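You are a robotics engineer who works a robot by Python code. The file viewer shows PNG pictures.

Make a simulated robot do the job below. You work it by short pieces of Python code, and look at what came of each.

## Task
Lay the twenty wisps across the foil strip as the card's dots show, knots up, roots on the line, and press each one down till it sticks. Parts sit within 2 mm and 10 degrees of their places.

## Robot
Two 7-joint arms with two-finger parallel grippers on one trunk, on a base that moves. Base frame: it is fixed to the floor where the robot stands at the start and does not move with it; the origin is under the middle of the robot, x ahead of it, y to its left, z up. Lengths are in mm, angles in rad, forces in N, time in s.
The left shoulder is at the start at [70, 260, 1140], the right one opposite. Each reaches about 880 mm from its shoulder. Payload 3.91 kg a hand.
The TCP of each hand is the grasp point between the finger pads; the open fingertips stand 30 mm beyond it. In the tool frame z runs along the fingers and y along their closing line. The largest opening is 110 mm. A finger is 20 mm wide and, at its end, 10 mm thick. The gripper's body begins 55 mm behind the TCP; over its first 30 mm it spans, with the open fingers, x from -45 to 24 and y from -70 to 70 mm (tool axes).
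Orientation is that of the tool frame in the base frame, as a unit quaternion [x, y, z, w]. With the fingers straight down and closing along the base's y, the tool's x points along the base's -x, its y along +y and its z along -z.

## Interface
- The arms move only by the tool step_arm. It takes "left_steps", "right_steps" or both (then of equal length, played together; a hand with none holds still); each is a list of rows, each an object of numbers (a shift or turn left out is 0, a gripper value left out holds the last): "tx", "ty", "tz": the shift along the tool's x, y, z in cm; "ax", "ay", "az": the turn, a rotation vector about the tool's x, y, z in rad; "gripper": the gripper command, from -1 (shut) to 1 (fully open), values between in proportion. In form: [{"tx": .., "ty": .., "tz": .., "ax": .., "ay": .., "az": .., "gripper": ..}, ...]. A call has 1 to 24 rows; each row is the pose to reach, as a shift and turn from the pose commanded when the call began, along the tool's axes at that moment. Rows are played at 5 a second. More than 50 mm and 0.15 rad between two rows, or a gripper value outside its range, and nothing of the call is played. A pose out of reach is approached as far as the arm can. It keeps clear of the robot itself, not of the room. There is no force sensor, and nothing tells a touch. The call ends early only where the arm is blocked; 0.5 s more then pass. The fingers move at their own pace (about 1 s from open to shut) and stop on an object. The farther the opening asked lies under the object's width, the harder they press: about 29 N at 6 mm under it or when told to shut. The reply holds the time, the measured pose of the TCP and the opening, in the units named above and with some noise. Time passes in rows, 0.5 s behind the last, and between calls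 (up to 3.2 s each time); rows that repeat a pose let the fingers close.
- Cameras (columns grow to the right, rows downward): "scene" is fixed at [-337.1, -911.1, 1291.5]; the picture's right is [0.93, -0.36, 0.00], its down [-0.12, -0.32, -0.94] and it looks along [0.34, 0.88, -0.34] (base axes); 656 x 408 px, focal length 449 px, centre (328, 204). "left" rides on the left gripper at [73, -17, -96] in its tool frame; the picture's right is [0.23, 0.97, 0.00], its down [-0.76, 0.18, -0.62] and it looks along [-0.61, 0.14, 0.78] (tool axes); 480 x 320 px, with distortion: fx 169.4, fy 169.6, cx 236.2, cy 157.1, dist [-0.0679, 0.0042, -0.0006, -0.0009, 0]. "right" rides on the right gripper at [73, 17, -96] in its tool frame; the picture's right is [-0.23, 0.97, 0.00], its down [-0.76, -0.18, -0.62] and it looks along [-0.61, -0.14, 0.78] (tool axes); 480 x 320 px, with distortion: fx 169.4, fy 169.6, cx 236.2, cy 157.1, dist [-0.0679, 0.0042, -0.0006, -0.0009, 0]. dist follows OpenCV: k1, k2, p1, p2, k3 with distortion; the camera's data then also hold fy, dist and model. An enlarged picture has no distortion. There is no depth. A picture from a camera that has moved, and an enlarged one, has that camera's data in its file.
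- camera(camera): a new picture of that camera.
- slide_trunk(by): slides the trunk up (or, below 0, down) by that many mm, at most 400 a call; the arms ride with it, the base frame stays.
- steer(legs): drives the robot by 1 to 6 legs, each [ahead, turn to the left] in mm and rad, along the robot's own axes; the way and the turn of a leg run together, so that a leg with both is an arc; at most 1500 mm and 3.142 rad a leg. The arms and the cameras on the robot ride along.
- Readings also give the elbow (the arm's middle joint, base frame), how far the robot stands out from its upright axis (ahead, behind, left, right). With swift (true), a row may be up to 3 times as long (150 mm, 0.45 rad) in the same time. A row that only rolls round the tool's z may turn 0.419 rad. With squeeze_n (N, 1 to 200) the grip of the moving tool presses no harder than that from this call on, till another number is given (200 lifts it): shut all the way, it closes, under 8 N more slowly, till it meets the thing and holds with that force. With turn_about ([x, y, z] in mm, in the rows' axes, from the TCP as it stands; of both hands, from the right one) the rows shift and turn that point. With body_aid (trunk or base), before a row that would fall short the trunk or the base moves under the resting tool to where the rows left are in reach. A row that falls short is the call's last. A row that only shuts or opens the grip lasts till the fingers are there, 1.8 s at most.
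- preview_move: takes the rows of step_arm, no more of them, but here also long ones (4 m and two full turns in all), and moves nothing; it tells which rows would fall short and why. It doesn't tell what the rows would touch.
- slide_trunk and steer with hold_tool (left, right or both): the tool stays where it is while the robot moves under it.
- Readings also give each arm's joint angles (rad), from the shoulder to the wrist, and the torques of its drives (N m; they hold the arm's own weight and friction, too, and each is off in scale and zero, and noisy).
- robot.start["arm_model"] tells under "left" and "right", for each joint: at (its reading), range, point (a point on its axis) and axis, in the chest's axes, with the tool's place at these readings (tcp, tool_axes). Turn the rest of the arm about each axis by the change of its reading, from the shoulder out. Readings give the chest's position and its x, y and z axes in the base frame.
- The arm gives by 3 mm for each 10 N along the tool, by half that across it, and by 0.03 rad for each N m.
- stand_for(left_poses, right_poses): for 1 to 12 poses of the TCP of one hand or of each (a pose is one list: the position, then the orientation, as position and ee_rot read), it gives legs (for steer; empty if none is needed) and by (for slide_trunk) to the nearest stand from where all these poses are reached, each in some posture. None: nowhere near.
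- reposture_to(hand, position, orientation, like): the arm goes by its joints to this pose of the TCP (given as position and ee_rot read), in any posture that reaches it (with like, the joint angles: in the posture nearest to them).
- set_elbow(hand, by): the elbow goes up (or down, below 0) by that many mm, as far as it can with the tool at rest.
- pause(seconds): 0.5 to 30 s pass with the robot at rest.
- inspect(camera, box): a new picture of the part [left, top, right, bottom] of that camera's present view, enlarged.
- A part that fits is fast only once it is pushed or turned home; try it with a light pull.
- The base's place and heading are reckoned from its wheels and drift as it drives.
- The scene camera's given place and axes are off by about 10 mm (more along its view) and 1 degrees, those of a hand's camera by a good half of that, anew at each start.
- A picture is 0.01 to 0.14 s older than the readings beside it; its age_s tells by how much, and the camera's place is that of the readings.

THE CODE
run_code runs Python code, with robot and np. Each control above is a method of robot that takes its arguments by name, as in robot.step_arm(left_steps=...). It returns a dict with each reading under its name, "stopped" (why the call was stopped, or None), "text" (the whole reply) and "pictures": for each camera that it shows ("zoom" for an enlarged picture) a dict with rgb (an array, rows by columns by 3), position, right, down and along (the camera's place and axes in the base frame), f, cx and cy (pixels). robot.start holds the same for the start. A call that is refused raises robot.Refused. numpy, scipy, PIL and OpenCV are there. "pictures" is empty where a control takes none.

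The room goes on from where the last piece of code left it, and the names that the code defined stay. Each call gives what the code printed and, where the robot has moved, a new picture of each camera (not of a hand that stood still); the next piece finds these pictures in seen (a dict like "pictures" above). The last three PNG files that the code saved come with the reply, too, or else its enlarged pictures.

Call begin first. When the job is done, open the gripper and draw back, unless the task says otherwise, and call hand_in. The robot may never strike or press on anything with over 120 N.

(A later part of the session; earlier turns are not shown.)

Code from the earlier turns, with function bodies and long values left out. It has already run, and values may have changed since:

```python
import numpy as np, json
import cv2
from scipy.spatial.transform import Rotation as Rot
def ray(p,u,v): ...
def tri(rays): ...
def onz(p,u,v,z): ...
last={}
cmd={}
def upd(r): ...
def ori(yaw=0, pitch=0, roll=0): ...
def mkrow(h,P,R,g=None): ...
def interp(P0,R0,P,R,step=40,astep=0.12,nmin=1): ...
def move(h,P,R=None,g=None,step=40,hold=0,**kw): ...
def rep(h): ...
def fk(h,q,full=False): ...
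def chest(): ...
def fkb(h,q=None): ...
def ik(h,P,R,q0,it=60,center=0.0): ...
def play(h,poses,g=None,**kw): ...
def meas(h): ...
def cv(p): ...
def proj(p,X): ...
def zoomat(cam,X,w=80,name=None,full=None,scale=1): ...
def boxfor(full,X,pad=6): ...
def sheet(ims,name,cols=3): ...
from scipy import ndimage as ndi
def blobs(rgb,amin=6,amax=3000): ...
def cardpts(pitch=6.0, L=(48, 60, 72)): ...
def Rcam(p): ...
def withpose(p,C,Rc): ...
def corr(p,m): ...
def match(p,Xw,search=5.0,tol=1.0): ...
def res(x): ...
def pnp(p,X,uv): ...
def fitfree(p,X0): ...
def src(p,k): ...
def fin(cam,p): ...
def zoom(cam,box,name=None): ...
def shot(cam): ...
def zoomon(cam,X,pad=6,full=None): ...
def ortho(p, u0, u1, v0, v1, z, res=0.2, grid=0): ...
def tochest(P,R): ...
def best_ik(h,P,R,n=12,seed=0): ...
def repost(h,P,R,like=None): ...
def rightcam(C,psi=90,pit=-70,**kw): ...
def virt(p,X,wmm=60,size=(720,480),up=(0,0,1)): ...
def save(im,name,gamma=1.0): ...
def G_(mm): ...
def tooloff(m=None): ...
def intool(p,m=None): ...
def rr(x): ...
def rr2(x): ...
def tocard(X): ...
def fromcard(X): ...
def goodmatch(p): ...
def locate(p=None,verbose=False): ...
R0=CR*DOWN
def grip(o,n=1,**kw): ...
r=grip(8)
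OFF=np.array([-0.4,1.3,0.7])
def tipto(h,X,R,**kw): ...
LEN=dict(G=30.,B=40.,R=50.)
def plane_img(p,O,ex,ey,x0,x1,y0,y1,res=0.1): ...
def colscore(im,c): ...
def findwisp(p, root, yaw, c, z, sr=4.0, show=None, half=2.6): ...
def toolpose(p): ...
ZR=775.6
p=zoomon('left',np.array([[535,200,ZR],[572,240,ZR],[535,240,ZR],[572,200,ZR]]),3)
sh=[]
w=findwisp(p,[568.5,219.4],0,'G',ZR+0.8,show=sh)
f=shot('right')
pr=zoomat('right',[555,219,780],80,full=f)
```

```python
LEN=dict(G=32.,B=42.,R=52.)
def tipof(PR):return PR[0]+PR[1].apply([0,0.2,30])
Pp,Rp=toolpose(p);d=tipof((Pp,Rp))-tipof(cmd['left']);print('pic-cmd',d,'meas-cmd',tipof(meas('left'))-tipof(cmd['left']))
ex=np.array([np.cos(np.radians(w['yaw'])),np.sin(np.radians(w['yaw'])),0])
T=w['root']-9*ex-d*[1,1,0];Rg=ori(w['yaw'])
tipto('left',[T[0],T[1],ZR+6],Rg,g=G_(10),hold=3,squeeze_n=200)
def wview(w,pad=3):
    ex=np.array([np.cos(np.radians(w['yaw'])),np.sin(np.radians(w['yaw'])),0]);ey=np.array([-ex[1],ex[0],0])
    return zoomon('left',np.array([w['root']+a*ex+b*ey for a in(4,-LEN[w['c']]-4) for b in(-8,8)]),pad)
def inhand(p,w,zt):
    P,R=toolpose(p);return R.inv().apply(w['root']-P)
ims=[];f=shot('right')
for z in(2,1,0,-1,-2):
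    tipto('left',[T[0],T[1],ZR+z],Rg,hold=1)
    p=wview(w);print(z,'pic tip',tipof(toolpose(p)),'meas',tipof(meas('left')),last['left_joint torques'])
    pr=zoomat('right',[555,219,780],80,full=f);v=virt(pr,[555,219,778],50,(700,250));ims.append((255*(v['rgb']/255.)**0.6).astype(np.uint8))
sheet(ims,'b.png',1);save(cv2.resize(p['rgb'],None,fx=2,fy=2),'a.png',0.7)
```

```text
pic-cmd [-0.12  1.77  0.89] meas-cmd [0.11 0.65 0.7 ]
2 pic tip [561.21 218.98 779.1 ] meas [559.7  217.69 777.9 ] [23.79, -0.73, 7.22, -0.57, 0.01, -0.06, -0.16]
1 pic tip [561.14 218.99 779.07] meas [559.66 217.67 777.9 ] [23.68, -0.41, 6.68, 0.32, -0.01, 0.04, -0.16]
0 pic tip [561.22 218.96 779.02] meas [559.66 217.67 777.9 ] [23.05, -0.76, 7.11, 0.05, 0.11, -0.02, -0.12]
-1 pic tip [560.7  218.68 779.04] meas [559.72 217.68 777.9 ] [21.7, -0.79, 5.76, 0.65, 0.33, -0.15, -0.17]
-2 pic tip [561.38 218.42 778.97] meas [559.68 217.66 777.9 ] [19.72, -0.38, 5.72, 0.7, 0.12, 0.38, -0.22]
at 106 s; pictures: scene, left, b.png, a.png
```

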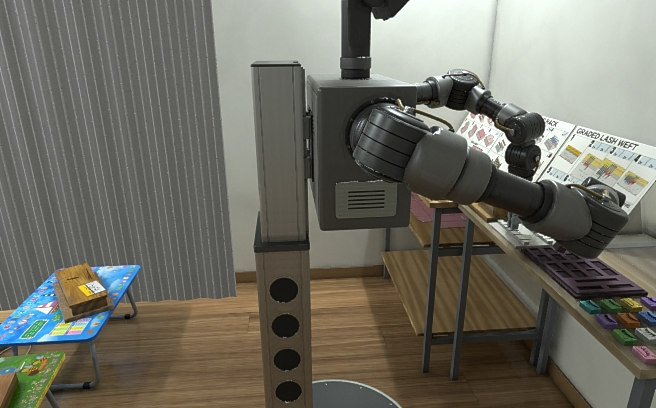

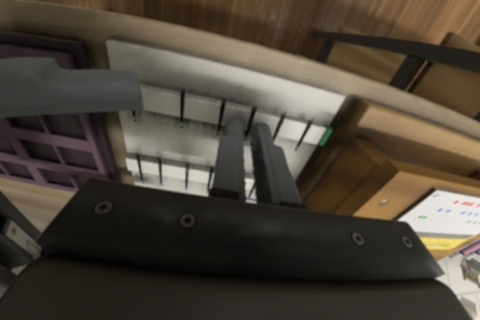

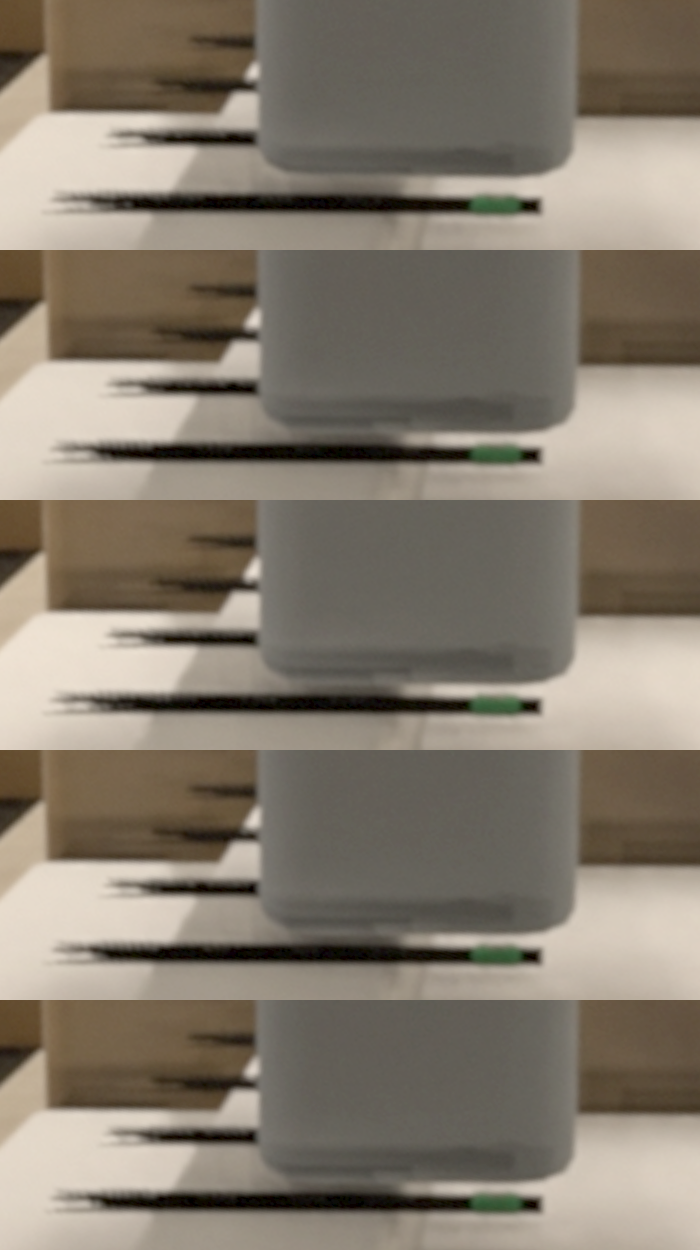

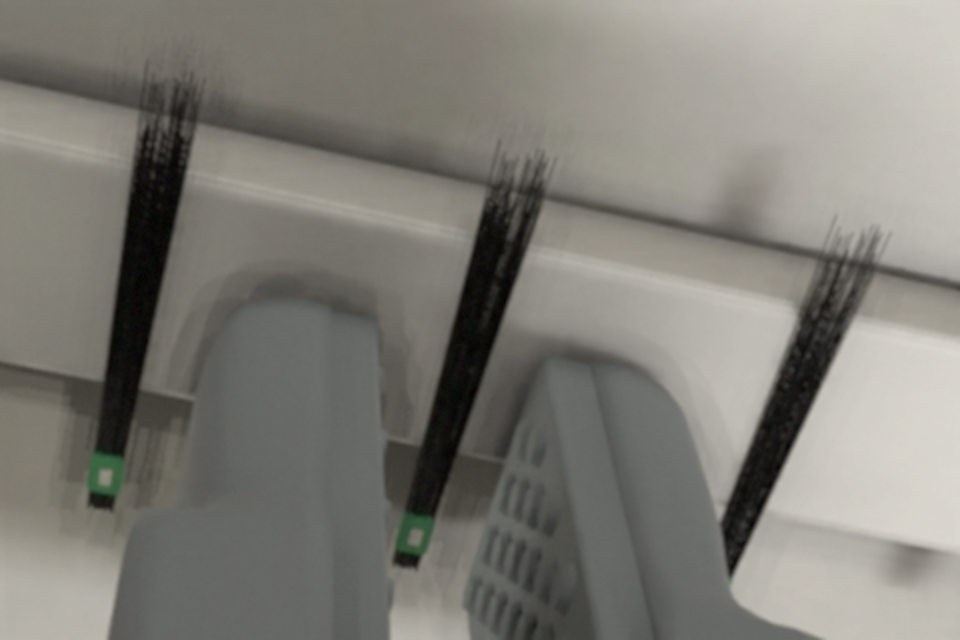

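```python
ZT=777.2   # commanded tip height at which the tips meet the green rail
tipto('left',[T[0],T[1],ZT-0.8],Rg,hold=1)
FL=Rot.from_quat([0,1,0,0])
def local(p):
    # camera in a frame riding with the tool: origin at the fingertips' middle, x toward the root, z up
    C,Rc=tooloff();return withpose(p,FL.apply(C-[0,0.2,30]),FL.as_matrix()@Rc)
def handview(c,rootx=9):
    full=local(shot('left'));L=LEN[c]
    return local(zoom('left',boxfor(full,np.array([[a,b,0.] for a in(rootx+4,rootx-L-4) for b in(-8,8)]),3)))
sh=[]
p=handview('G');wl=findwisp(p,[9,0],0,'G',0.8,show=sh);print(wl)
r=grip(0,squeeze_n=6);print('open',last['left_opening'],last['time_s'])
upd(robot.pause(seconds=0.5));print('open',last['left_opening'])
ex_,ey_=np.array([1.,0,0]),np.array([0,-1.,0])
def strip(p,O,L,ex=ex_,ey=ey_,g=0.7,hw=8):
    im,xs,ys=plane_img(p,np.array(O,float),ex,ey,-L-6,8,-hw,hw);im=(255*(im/255.)**g).astype(np.uint8)
    for x in(0,-L):cv2.line(im,(int((x-xs[0])/0.1),hw*10-30),(int((x-xs[0])/0.1),hw*10+30),(255,0,255),1)
    cv2.line(im,(0,hw*10),(40,hw*10),(255,0,255),1);cv2.line(im,(im.shape[1]-60,hw*10),(im.shape[1],hw*10),(255,0,255),1)
    return im
p=handview('G');sh.append(strip(p,[wl['root'][0],0,0.8],32))
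tipto('left',[T[0],T[1],ZT+4],Rg,hold=1,step=2);print('open',last['left_opening'])
p=handview('G');sh.append(strip(p,[wl['root'][0],0,0.8],32))
sheet([cv2.resize(i,None,fx=2,fy=2) for i in sh],'a.png',1)
pr=zoomat('right',[555,219,780],80,full=f);save(virt(pr,[555,219,780],50,(1000,500)),'b.png',0.6)
```

```text
{'root': array([7.81, 0.64, 0.8 ]), 'yaw': np.float64(-0.00668237650991671), 'n': 21, 'knot': 908, 'c': 'G', 'w': array([2.2, 2.3, 2.4, 2.5, 2.5, 2.5, 2.6, 2.7, 2.8, 2.8, 2.9, 3. , 3.1, 3.1, 3.1, 3.2, 3.3, 3.3, 3.3, 3.5, 3.5])}
open 0.2 106.8
open 0.2
open 0.2
at 108 s; pictures: scene, left, a.png, b.png
```

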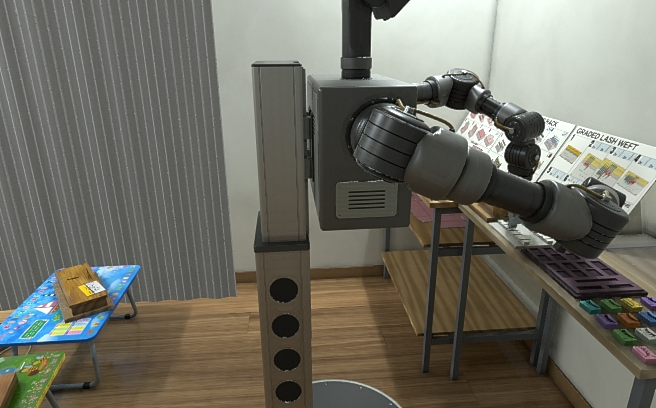

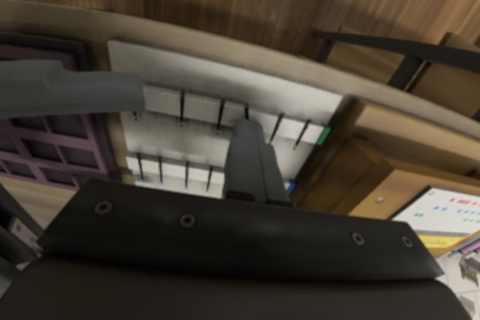

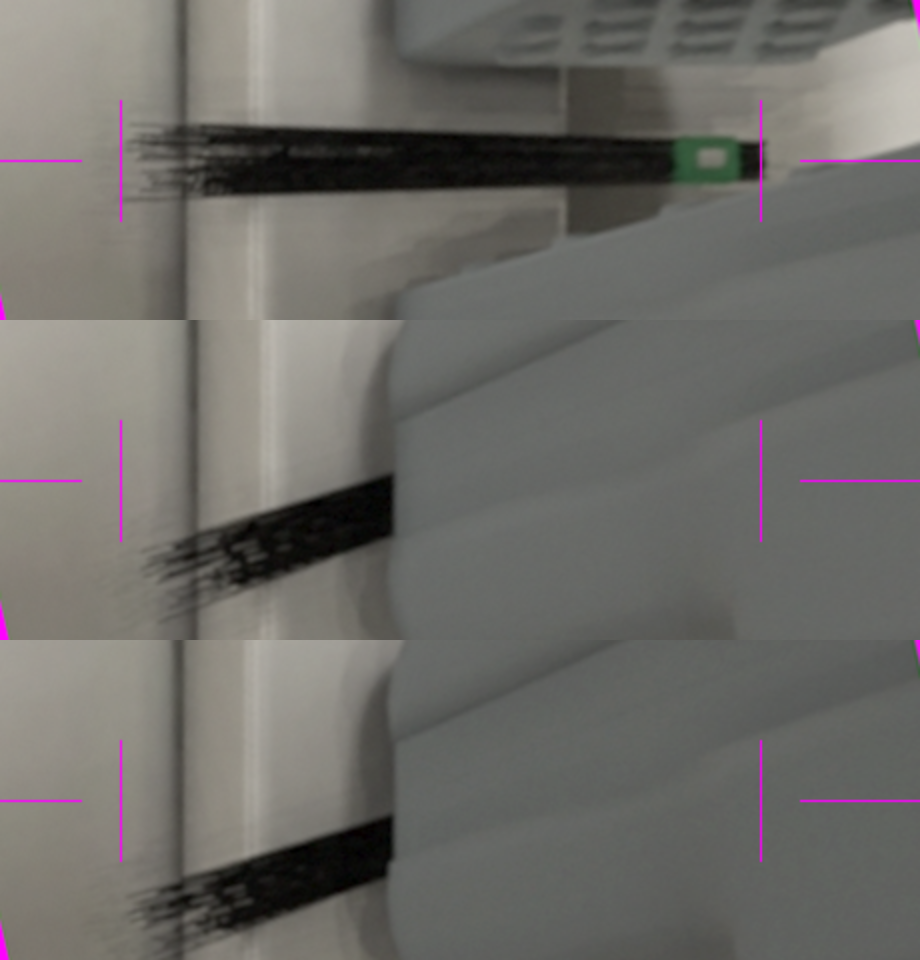

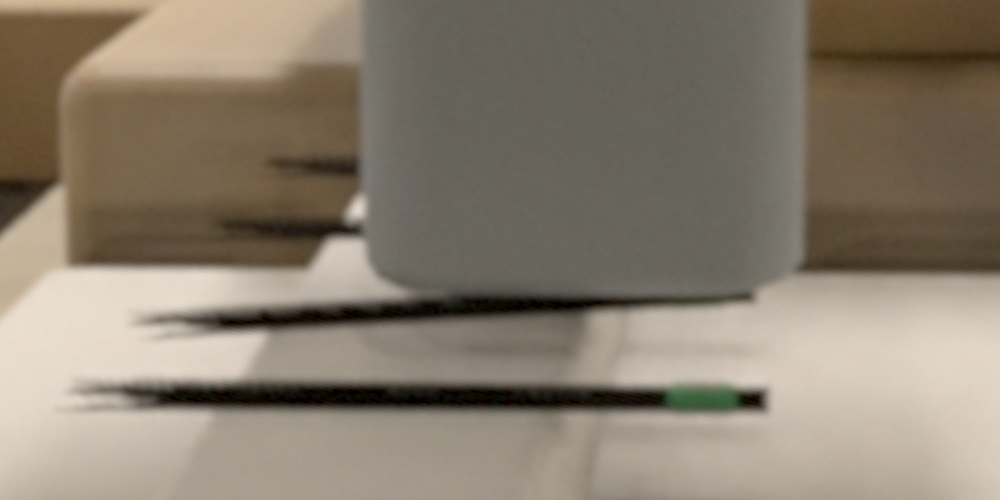

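```python
ZR=778.7
tipto('left',[T[0],T[1],ZT+14],Rg,hold=1,step=5)
grip(30)
p=zoomon('left',np.array([[535,200,ZR],[572,240,ZR],[535,240,ZR],[572,200,ZR]]),3)
sh=[];w=findwisp(p,[569,221],14,'G',ZR+0.8,show=sh);print(w)
save(cv2.resize(p['rgb'],None,fx=2,fy=2),'a.png');sheet(sh,'b.png',1)
```

```text
{'root': array([567.22, 222.42, 779.5 ]), 'yaw': np.float64(18.276848079162182), 'n': 21, 'knot': 875, 'c': 'G', 'w': array([2.3, 2.2, 2.2, 2.6, 2.4, 2.5, 2.5, 2.5, 2.7, 2.7, 2.7, 2.9, 2.9, 2.9, 3. , 3.1, 3.1, 3.3, 3.3, 3.3, 3.3])}
at 110 s; pictures: scene, left, a.png, b.png
```

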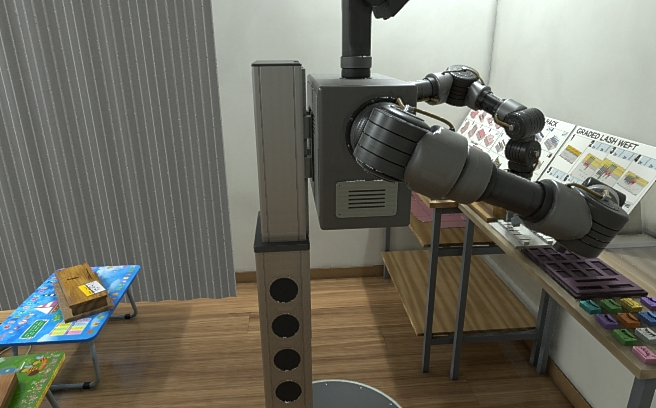

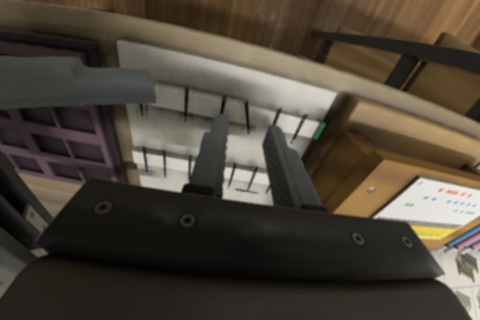

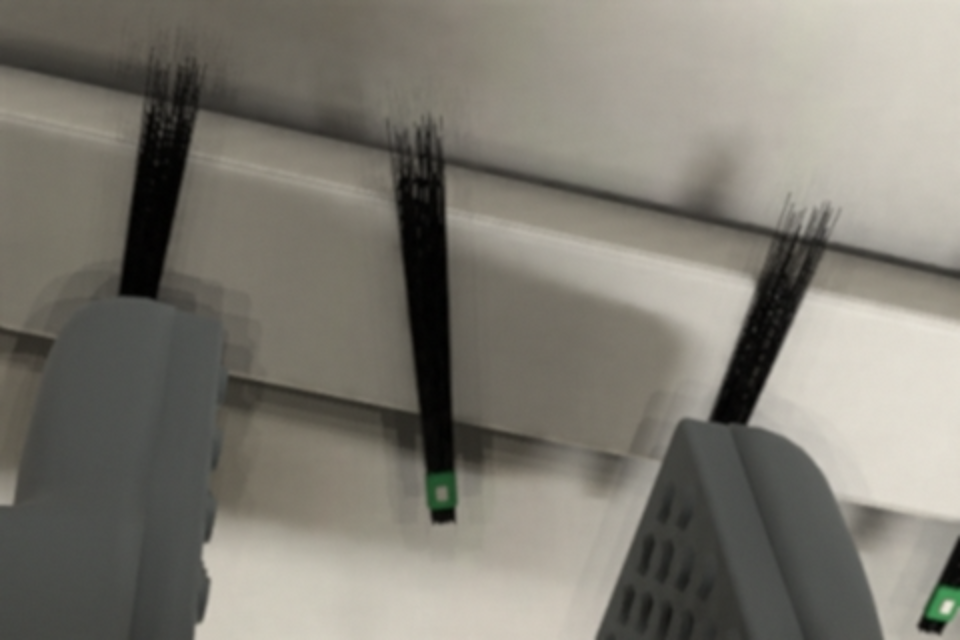

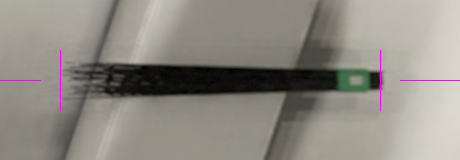

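```python
for o in(2.6,2.4,2.3,2.25,2.21,2.15,2.05):
    grip(8,squeeze_n=200);t=last['time_s'];r=grip(o);a=last['left_opening'];t1=last['time_s']-t
    b=[]
    for k in range(2):upd(robot.pause(seconds=0.5));b.append(last['left_opening'])
    print(o,a,round(t1,1),b)
grip(30)
```

```text
2.6 2.1 0.8 [2.1, 2.1]
2.4 1.9 1.1 [1.9, 1.9]
2.3 3.3 1.0 [3.3, 3.3]
2.25 3.2 1.2 [3.2, 3.2]
2.21 1.7 1.0 [1.7, 1.7]
2.15 1.3 1.0 [1.3, 1.3]
2.05 0.0 0.6 [0.0, 0.0]
at 129 s; pictures: scene
```

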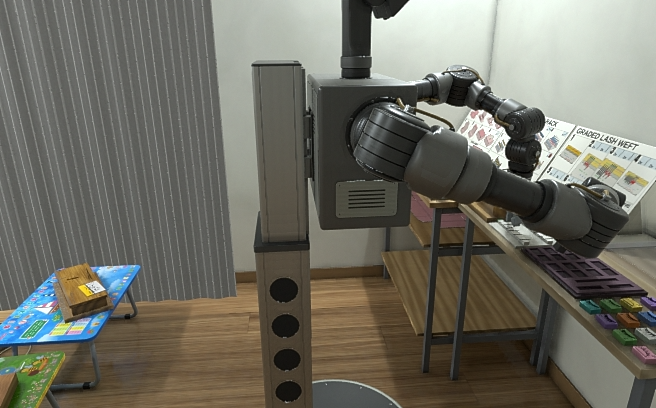

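```python
import time
t0=time.time()
for start,sq in((8,200),(5.5,200),(14,200),(8,2)):
    o_=[]
    for k in range(7):
        grip(start,squeeze_n=sq);s_=last['left_opening'];t=last['time_s'];grip(2.15);o_.append((s_,last['left_opening'],round(last['time_s']-t,1)))
    print(start,sq,o_)
print(time.time()-t0)
grip(30,squeeze_n=200)
```

```text
8 200 [(8.1, 2.0, 0.9), (8.3, 1.8, 1.0), (8.4, 2.3, 1.0), (8.2, 2.3, 1.0), (7.0, 2.0, 1.2), (8.3, 2.7, 1.0), (8.9, 2.2, 0.6)]
5.5 200 [(5.8, 7.8, 0.8), (5.5, 2.3, 1.0), (4.7, 7.5, 0.7), (5.1, 7.8, 0.5), (6.1, 0.9, 1.0), (6.5, 1.6, 1.0), (5.4, 8.6, 0.9)]
14 200 [(14.4, 2.0, 0.6), (14.3, 2.8, 0.6), (14.0, 1.7, 0.6), (14.3, 2.8, 0.6), (13.6, 1.4, 1.0), (13.3, 3.1, 0.6), (14.4, 2.1, 0.8)]
8 2 [(8.2, 1.3, 1.2), (8.9, 1.3, 0.6), (8.4, 0.9, 0.9), (8.2, 1.1, 0.6), (7.8, 1.9, 1.1), (8.0, 2.0, 0.9), (7.9, 2.1, 1.1)]
21.312650680541992
at 173 s; pictures: scene
```

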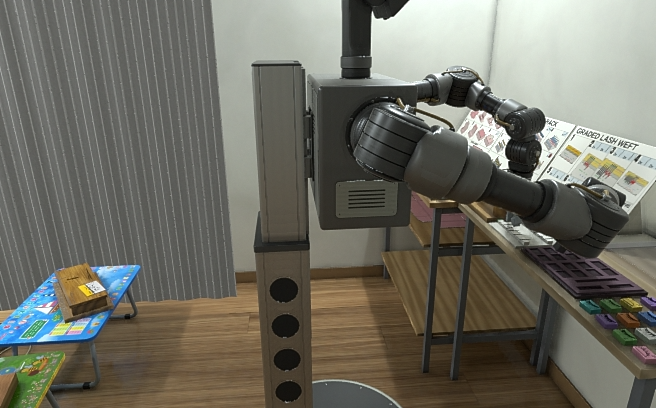

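```python
def axes(yaw):
    a=np.radians(yaw);return np.array([np.cos(a),np.sin(a),0]),np.array([np.sin(a),-np.cos(a),0])
def hover(root,yaw,c,back=9,h=13,show=None,zr=None):
    zr=ZR if zr is None else zr
    ex,ey=axes(yaw);X=np.array([root[0],root[1],zr+h])-back*ex
    tipto('left',X,ori(yaw),g=G_(30),hold=2,squeeze_n=200)
    w0=dict(root=np.array([root[0],root[1],zr+0.8]),yaw=yaw,c=c)
    p=wview(w0,4);w=findwisp(p,root,yaw,c,zr+0.8,show=show)
    if w is None:return None
    w['d']=tipof(toolpose(p))-tipof(cmd['left']);return w
rightcam([570,-35,815],pit=-62)
sh=[];w=hover([568,167],0,'G',show=sh);print(w)
ex,ey=axes(w['yaw']);T=w['root']-9*ex-w['d']*[1,1,0];Rg=ori(w['yaw'])
tipto('left',[T[0],T[1],ZT+5],Rg,g=G_(10),hold=3)
tipto('left',[T[0],T[1],ZT-0.8],Rg,hold=1,step=3)
p=handview('G');print('pic tip',tipof(toolpose(shot('left'))));wl=findwisp(p,[9,0],0,'G',0.8,show=sh);print(wl)
r=grip(2.15,squeeze_n=200);print('open',last['left_opening'])
p=handview('G');sh.append(strip(p,[wl['root'][0],0,0.8],32))
sheet([cv2.resize(i,None,fx=2,fy=2) for i in sh],'a.png',1)
```

```text
{'root': array([567.14, 166.3 , 779.5 ]), 'yaw': np.float64(-0.4990961953232795), 'n': 21, 'knot': 901, 'c': 'G', 'w': array([2.2, 2.3, 2.4, 2.4, 2.5, 2.5, 2.7, 2.7, 2.7, 2.8, 2.9, 2.9, 2.9, 3.1, 3.1, 3.1, 3.2, 3.3, 3.3, 3.4, 3.4]), 'd': array([-1.67, -0.02, -0.23])}
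pic tip [558.54 166.7  779.09]
{'root': array([ 7.78, -0.26,  0.8 ]), 'yaw': np.float64(0.04932300992355582), 'n': 21, 'knot': 866, 'c': 'G', 'w': array([2.5, 2.4, 2.5, 2.5, 2.5, 2.5, 2.7, 2.7, 2.7, 2.8, 2.9, 2.9, 3. , 3.1, 3.1, 3.2, 3.3, 3.3, 3.3, 3.4, 3.5])}
open 3.2
at 177 s; pictures: scene, right, left, a.png
```

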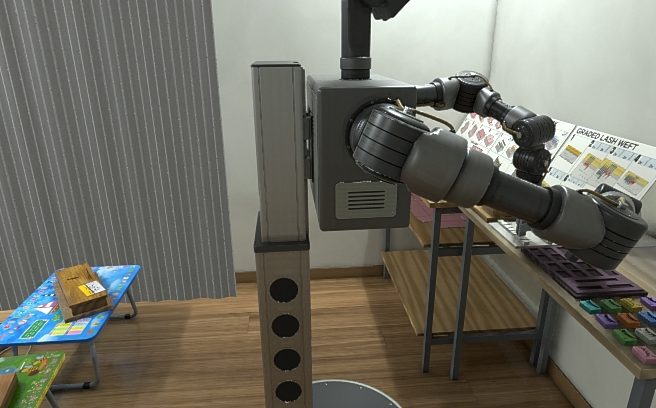

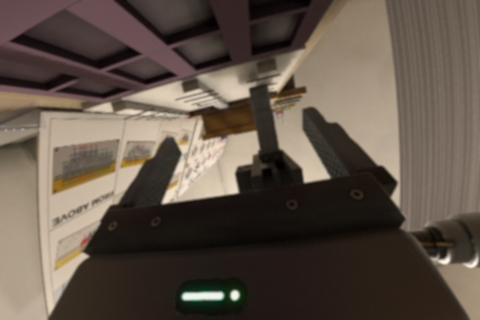

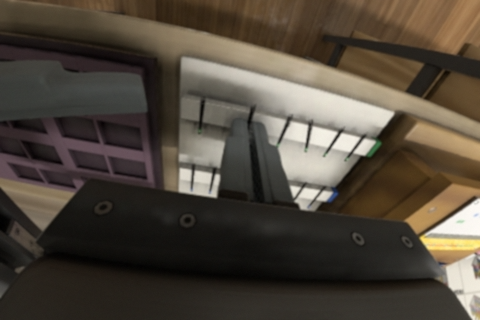

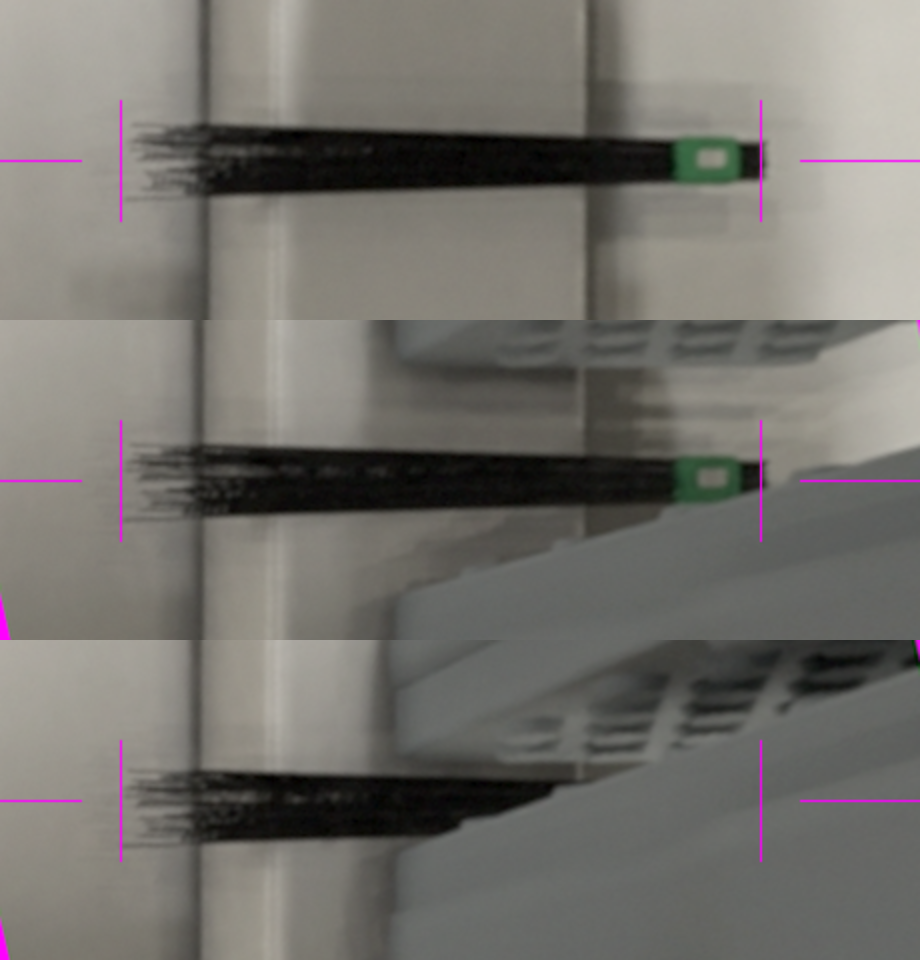

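```python
sh=[]
for k in range(5):
    grip(8,squeeze_n=200);a=last['left_opening'];grip(2.15,squeeze_n=2);b=last['left_opening'];upd(robot.pause(seconds=0.5));print(a,b,last['left_opening'])
    p=handview('G');sh.append(strip(p,[wl['root'][0],0,0.8],32,hw=6))
    if last['left_opening']<2.0:break
sheet([cv2.resize(i,None,fx=2,fy=2) for i in sh],'a.png',1)
```

```text
8.0 3.3 14.5
8.5 2.5 2.7
6.9 2.0 2.0
7.0 2.9 2.9
7.8 2.6 2.6
at 187 s; pictures: scene, a.png
```

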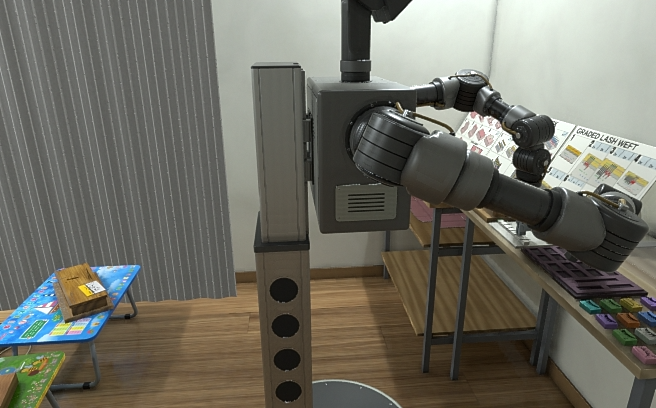

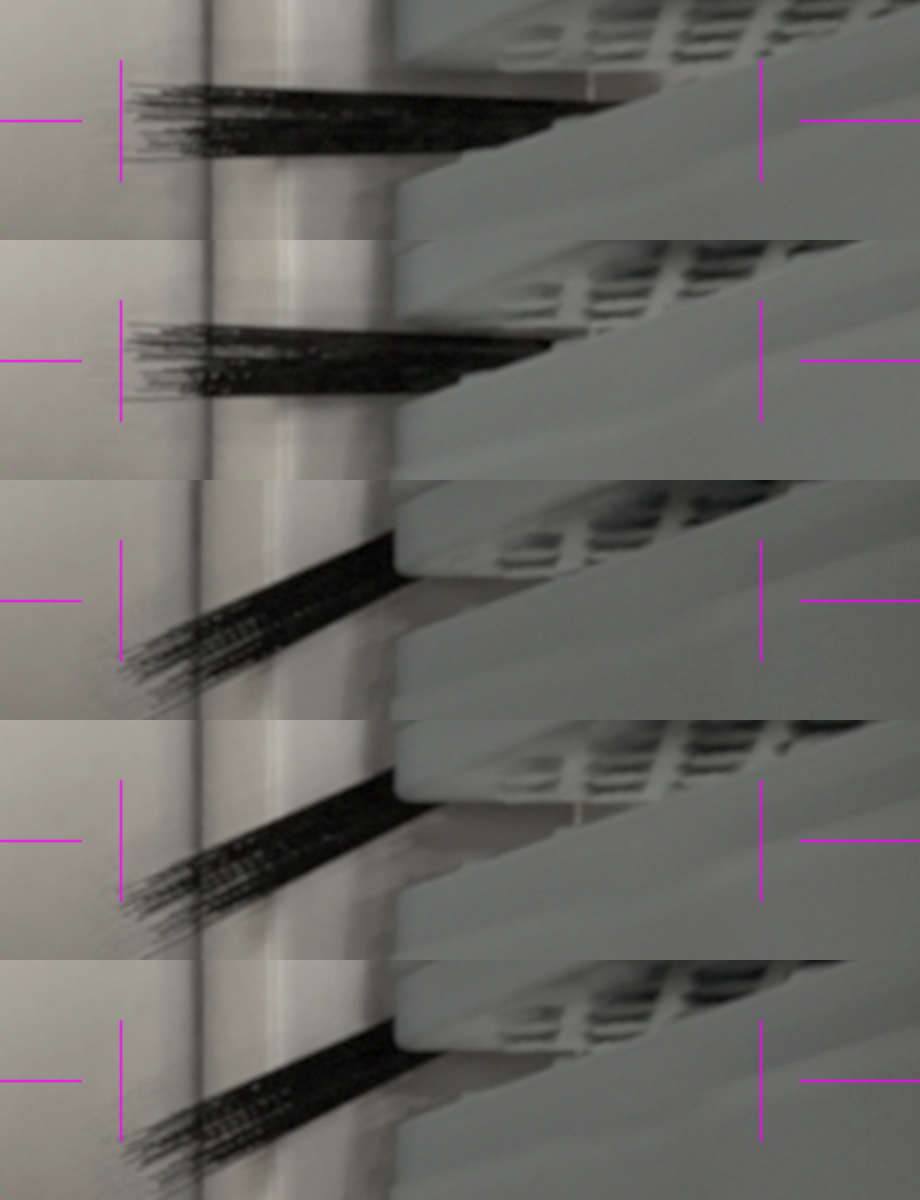

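```python
print('pic tip',tipof(toolpose(shot('left'))),'meas',tipof(meas('left')),'cmd',tipof(cmd['left']),last['left_joint torques'])
rightcam([562,-10,803],pit=-62,hold=2);rep('right')
f=shot('right');pr=zoomat('right',[555,165,780],80,full=f);save(virt(pr,[555,165,780],50,(1000,500)),'a.png',0.6)
p=handview('G');save(cv2.resize(p['rgb'],None,fx=2,fy=2),'b.png',0.6)
```

```text
pic tip [559.06 168.79 779.45] meas [558.48 166.63 779.  ] cmd [559.81 166.41 776.4 ] [20.9, -0.52, 6.43, 0.16, 0.21, 0.2, -0.19]
right meas [579.24 108.69 824.2 ] err [ 0.24 -0.34  1.81] rot err(deg) [ 0.01 -0.02  0.18] open 110.1 t 188.0
at 188 s; pictures: scene, right, a.png, b.png
```

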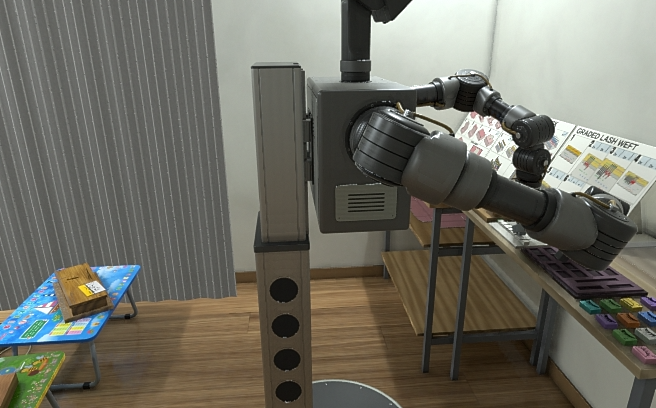

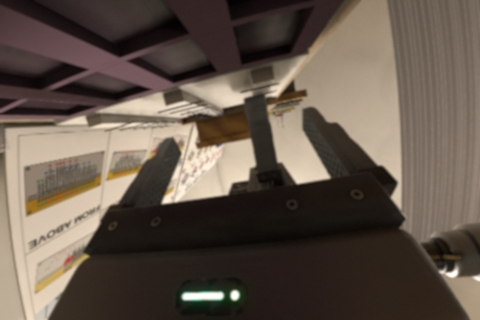

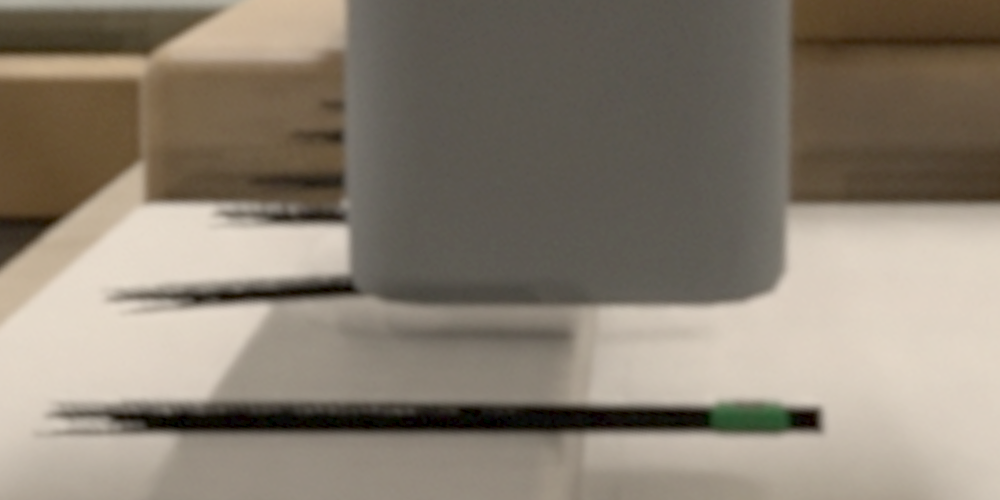

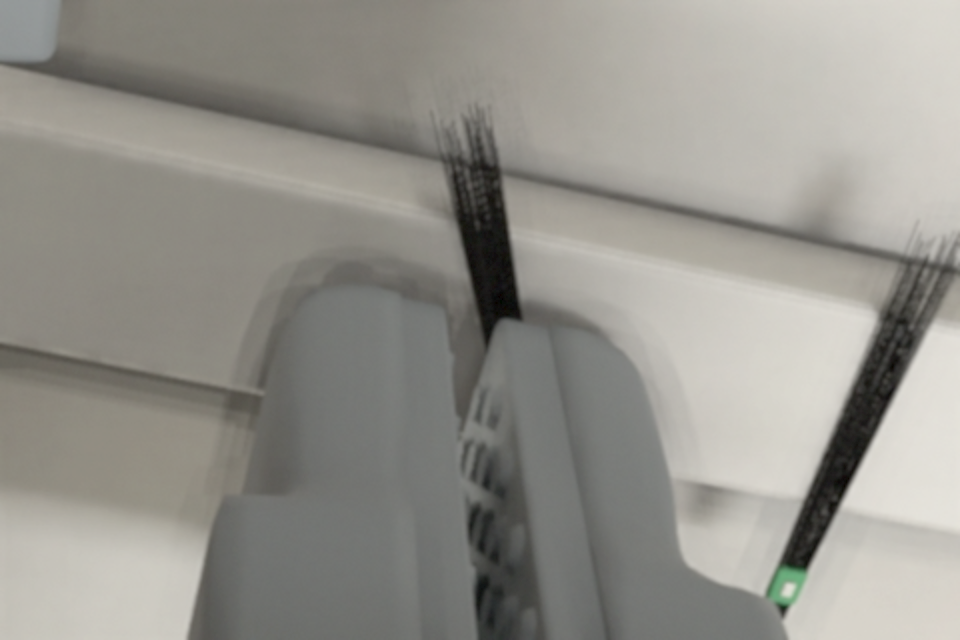

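```python
tipto('left',[T[0],T[1],ZT+14],Rg,hold=1,step=5)
grip(30,squeeze_n=200)
p=zoomon('left',np.array([[535,145,ZR],[572,190,ZR],[535,190,ZR],[572,145,ZR]]),3)
sh=[];w=findwisp(p,[566,174],22,'G',ZR+0.8,show=sh);print(w)
save(cv2.resize(p['rgb'],None,fx=2,fy=2),'a.png');sheet(sh,'b.png',1)
```

```text
{'root': array([564.48, 176.41, 779.5 ]), 'yaw': np.float64(24.974259070081377), 'n': 21, 'knot': 903, 'c': 'G', 'w': array([2.5, 2.3, 2.3, 2.3, 2.4, 2.5, 2.5, 2.6, 2.7, 2.7, 2.8, 2.9, 3. , 3. , 3.1, 3.1, 3.1, 3.1, 3.3, 3.3, 3.2])}
at 190 s; pictures: scene, left, a.png, b.png
```

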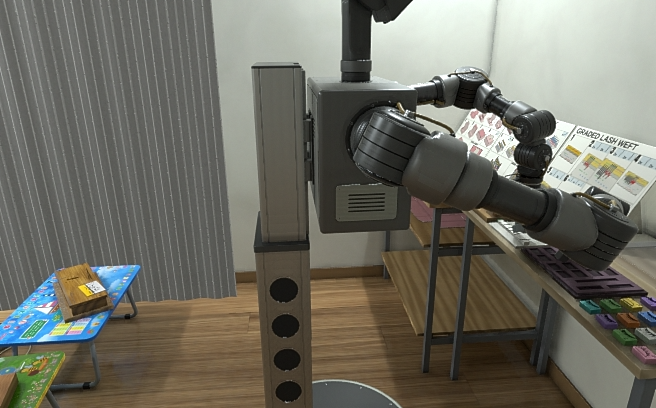

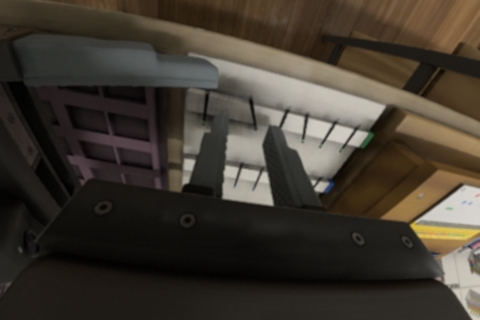

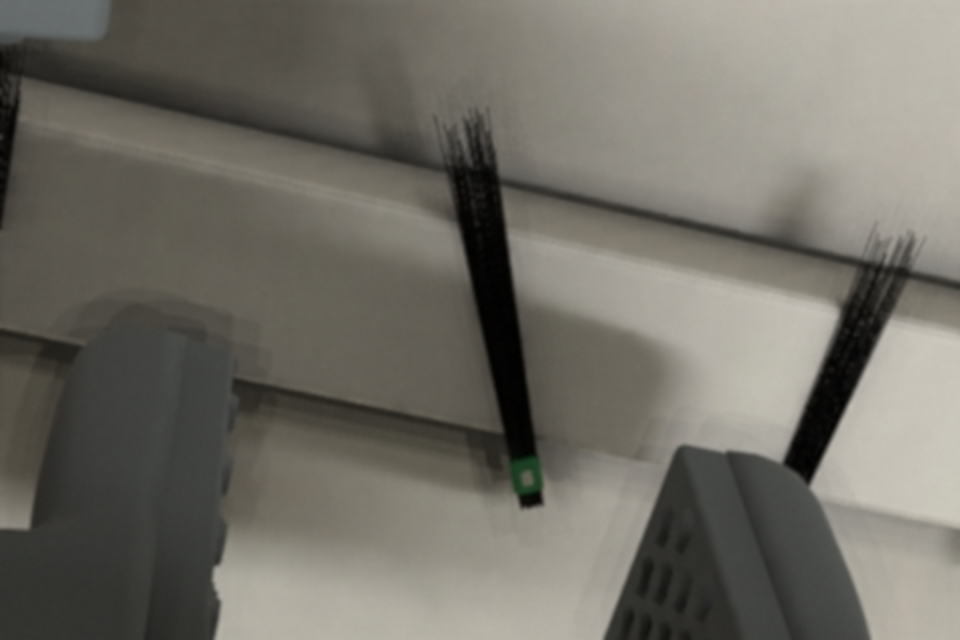

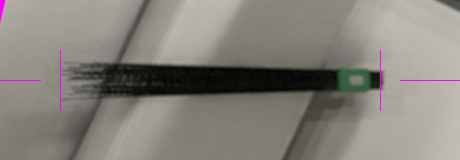

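```python
rightcam([562,-60,810],pit=-62)
OVH=dict(G=10.,B=15.,R=20.)
def railedge(p,w,guess=None,rng=3.5,zr=None):
    zr=ZR if zr is None else zr
    ex,ey=axes(-0.5);O=w['root'].copy();O[2]=zr
    g=OVH[w['c']] if guess is None else guess
    im,xs,ys=plane_img(p,O,ex,ey,-g-rng,-g+rng,-7,7)
    f=np.log(im.astype(float).mean(2)+5);m=np.abs(ys)>2.2
    d=ndi.gaussian_filter1d(f,1.5,axis=1,order=1)[m]
    sc=np.abs(np.median(d,0));k=sc.argmax();return -xs[k],sc[k]
def hover(root,yaw,c,back=5,h=13,show=None,zr=None,op=30):
    zr=ZR if zr is None else zr
    ex,ey=axes(yaw);X=np.array([root[0],root[1],zr+h])-back*ex
    tipto('left',X,ori(yaw),g=G_(op),hold=2,squeeze_n=200)
    w0=dict(root=np.array([root[0],root[1],zr+0.8]),yaw=yaw,c=c)
    p=wview(w0,4);w=findwisp(p,root,yaw,c,zr+0.8,show=show)
    if w is None:return None
    w['d']=tipof(toolpose(p))-tipof(cmd['left']);w['ovh'],w['es']=railedge(p,w,zr=zr);w['p']=p
    if show is not None:
        x=int((LEN[c]+6-w['ovh'])*10);cv2.line(show[-1],(x,0),(x,25),(0,255,255),1)
    return w
def pw(w):print({k:(np.round(v,2)) if k!='c' else v for k,v in w.items() if k not in('p','w')} if w else None)
sh=[];w=hover([568.5,130],0,'G',back=0,show=sh);pw(w)
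sheet([cv2.resize(i,None,fx=2,fy=2) for i in sh],'a.png',1)
```

```text
{'root': array([569.23, 130.74, 779.5 ]), 'yaw': np.float64(-0.49), 'n': np.int64(21), 'knot': np.int64(916), 'c': 'G', 'd': array([ 0.64, -1.26,  1.46]), 'ovh': np.float64(10.6), 'es': np.float64(0.17)}
at 192 s; pictures: scene, right, left, a.png
```

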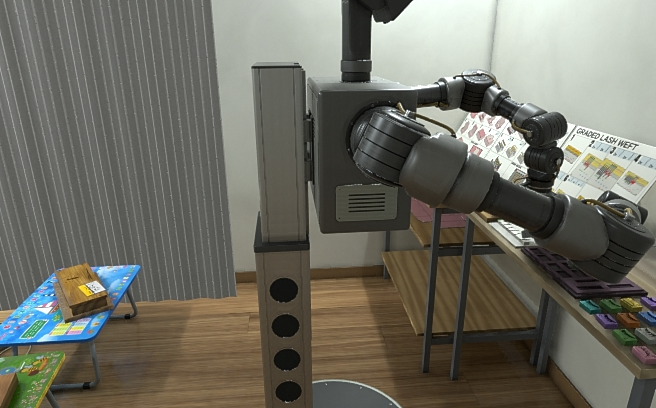

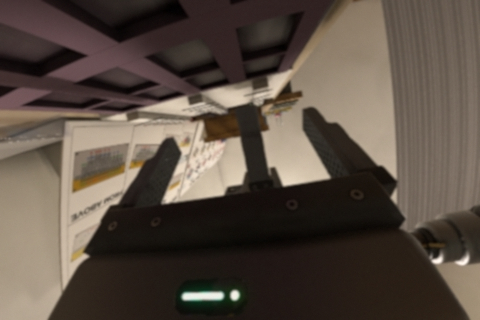

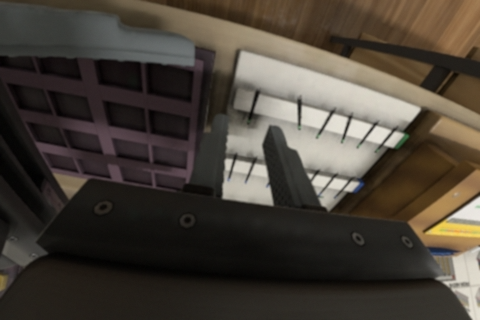

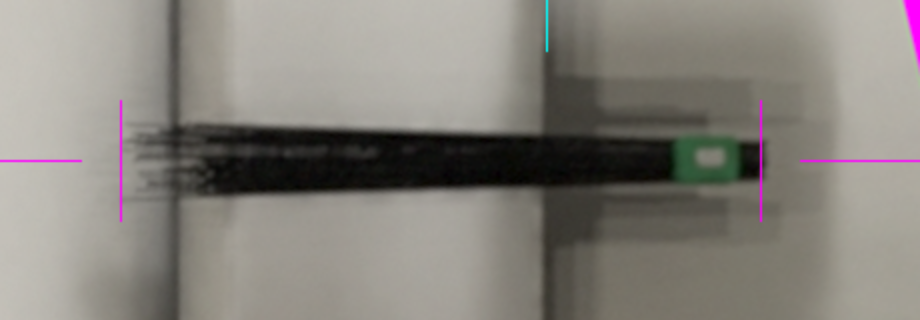

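```python
ex,ey=axes(w['yaw']);Rg=ori(w['yaw']);rootx=w['ovh']-1.8-10
T=w['root']-rootx*ex-w['d']*[1,1,0]
tipto('left',[T[0],T[1],ZT+4],Rg,g=G_(12),hold=3)
tipto('left',[T[0],T[1],ZT-2.0],Rg,hold=1,step=3)
print('pic tip',tipof(toolpose(shot('left'))),tipof(meas('left')),last['left_joint torques'])
sh=[]
p=handview('G',rootx);wl=findwisp(p,[rootx,0],0,'G',2.8,show=sh);pw(wl)
def side(X,name=None,wmm=60,size=(900,360),g=0.6):
    f=shot('right');pr=zoomat('right',X,80,full=f);v=virt(pr,X,wmm,size);v['rgb']=(255*(v['rgb']/255.)**g).astype(np.uint8)
    if name:save(v,name)
    return v
sv=[side([T[0]-8,T[1],779])]
grip(2.15,squeeze_n=2);print('open',last['left_opening']);upd(robot.pause(seconds=0.5));print('open',last['left_opening'])
p=handview('G',rootx);sh.append(strip(p,[wl['root'][0],0,2.8],32))
sv.append(side([T[0]-8,T[1],779]))
sheet([cv2.resize(i,None,fx=2,fy=2) for i in sh],'a.png',1);sheet(sv,'b.png',1)
```

```text
pic tip [569.29 131.94 775.5 ] [569.07 132.34 774.6 ] [25.59, 0.54, 7.85, -0.34, -0.08, -0.08, -0.12]
{'root': array([-0.01, -1.12,  2.8 ]), 'yaw': np.float64(-0.11), 'n': np.int64(21), 'knot': np.int64(944), 'c': 'G'}
open 1.9
open 2.5
at 196 s; pictures: scene, left, a.png, b.png
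```

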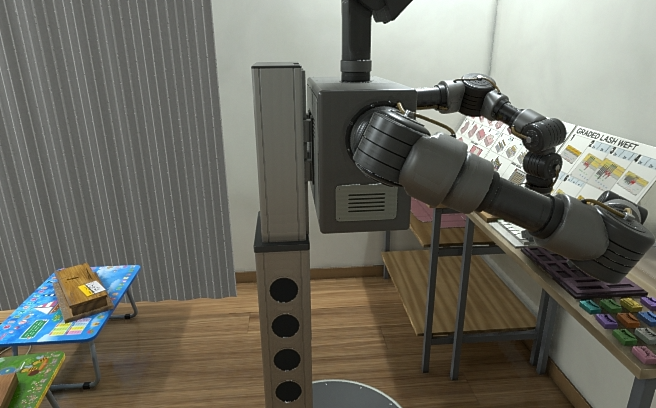

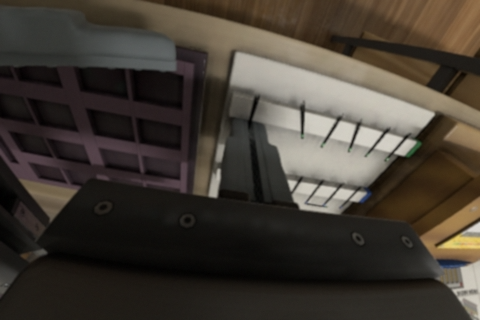

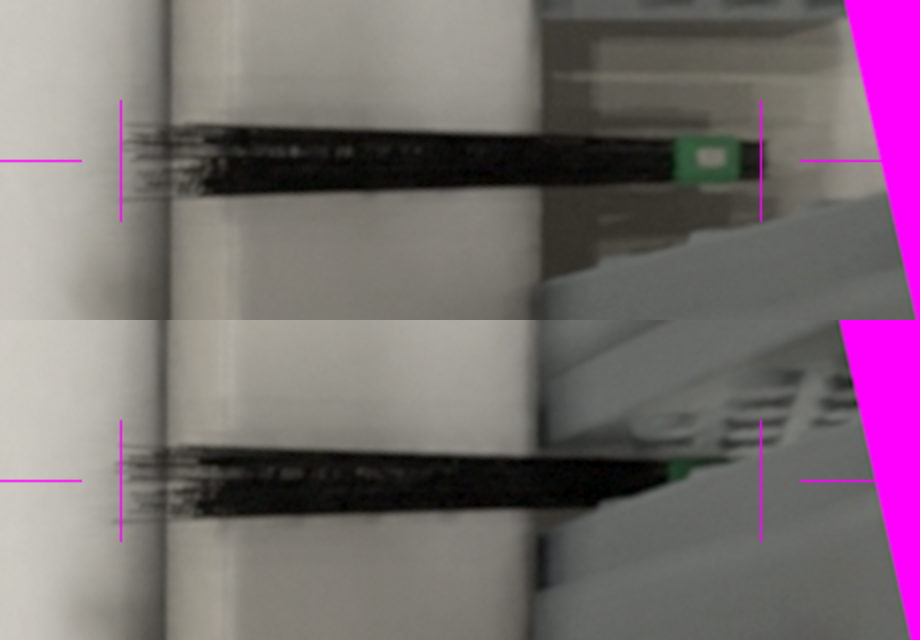

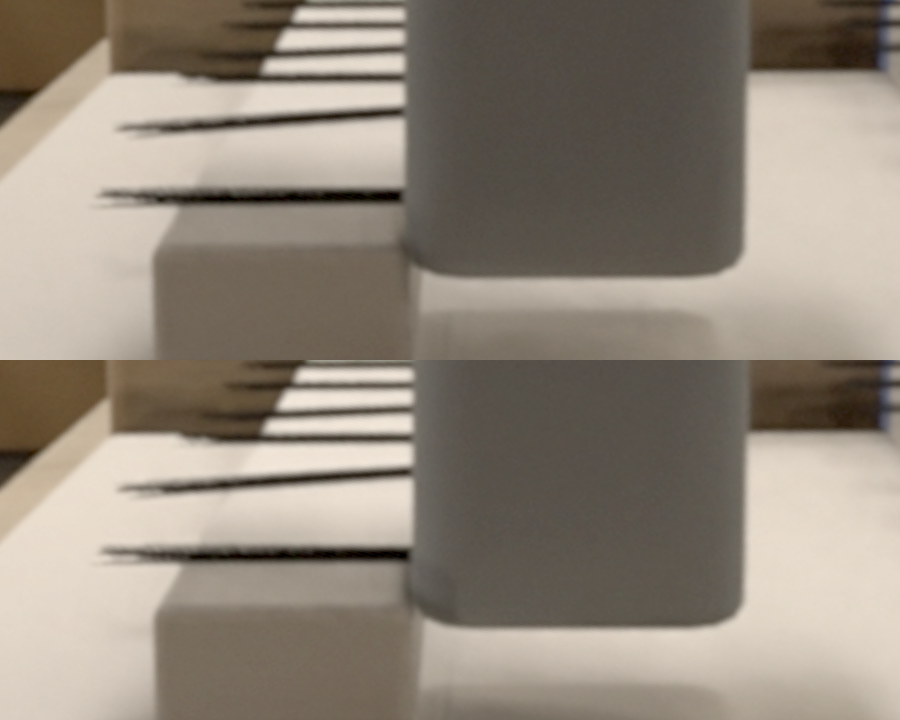

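```python
tipto('left',[T[0]+0.5,T[1],ZT+5],Rg,hold=1,step=2.5);print('open',last['left_opening'])
p=handview('G',rootx);sh=[strip(p,[wl['root'][0],0,2.8],32)]
sheet([cv2.resize(i,None,fx=2,fy=2) for i in sh],'a.png',1);side([T[0]-8,T[1],783],'b.png')
```

```text
open 2.5
at 197 s; pictures: scene, left, a.png, b.png
```

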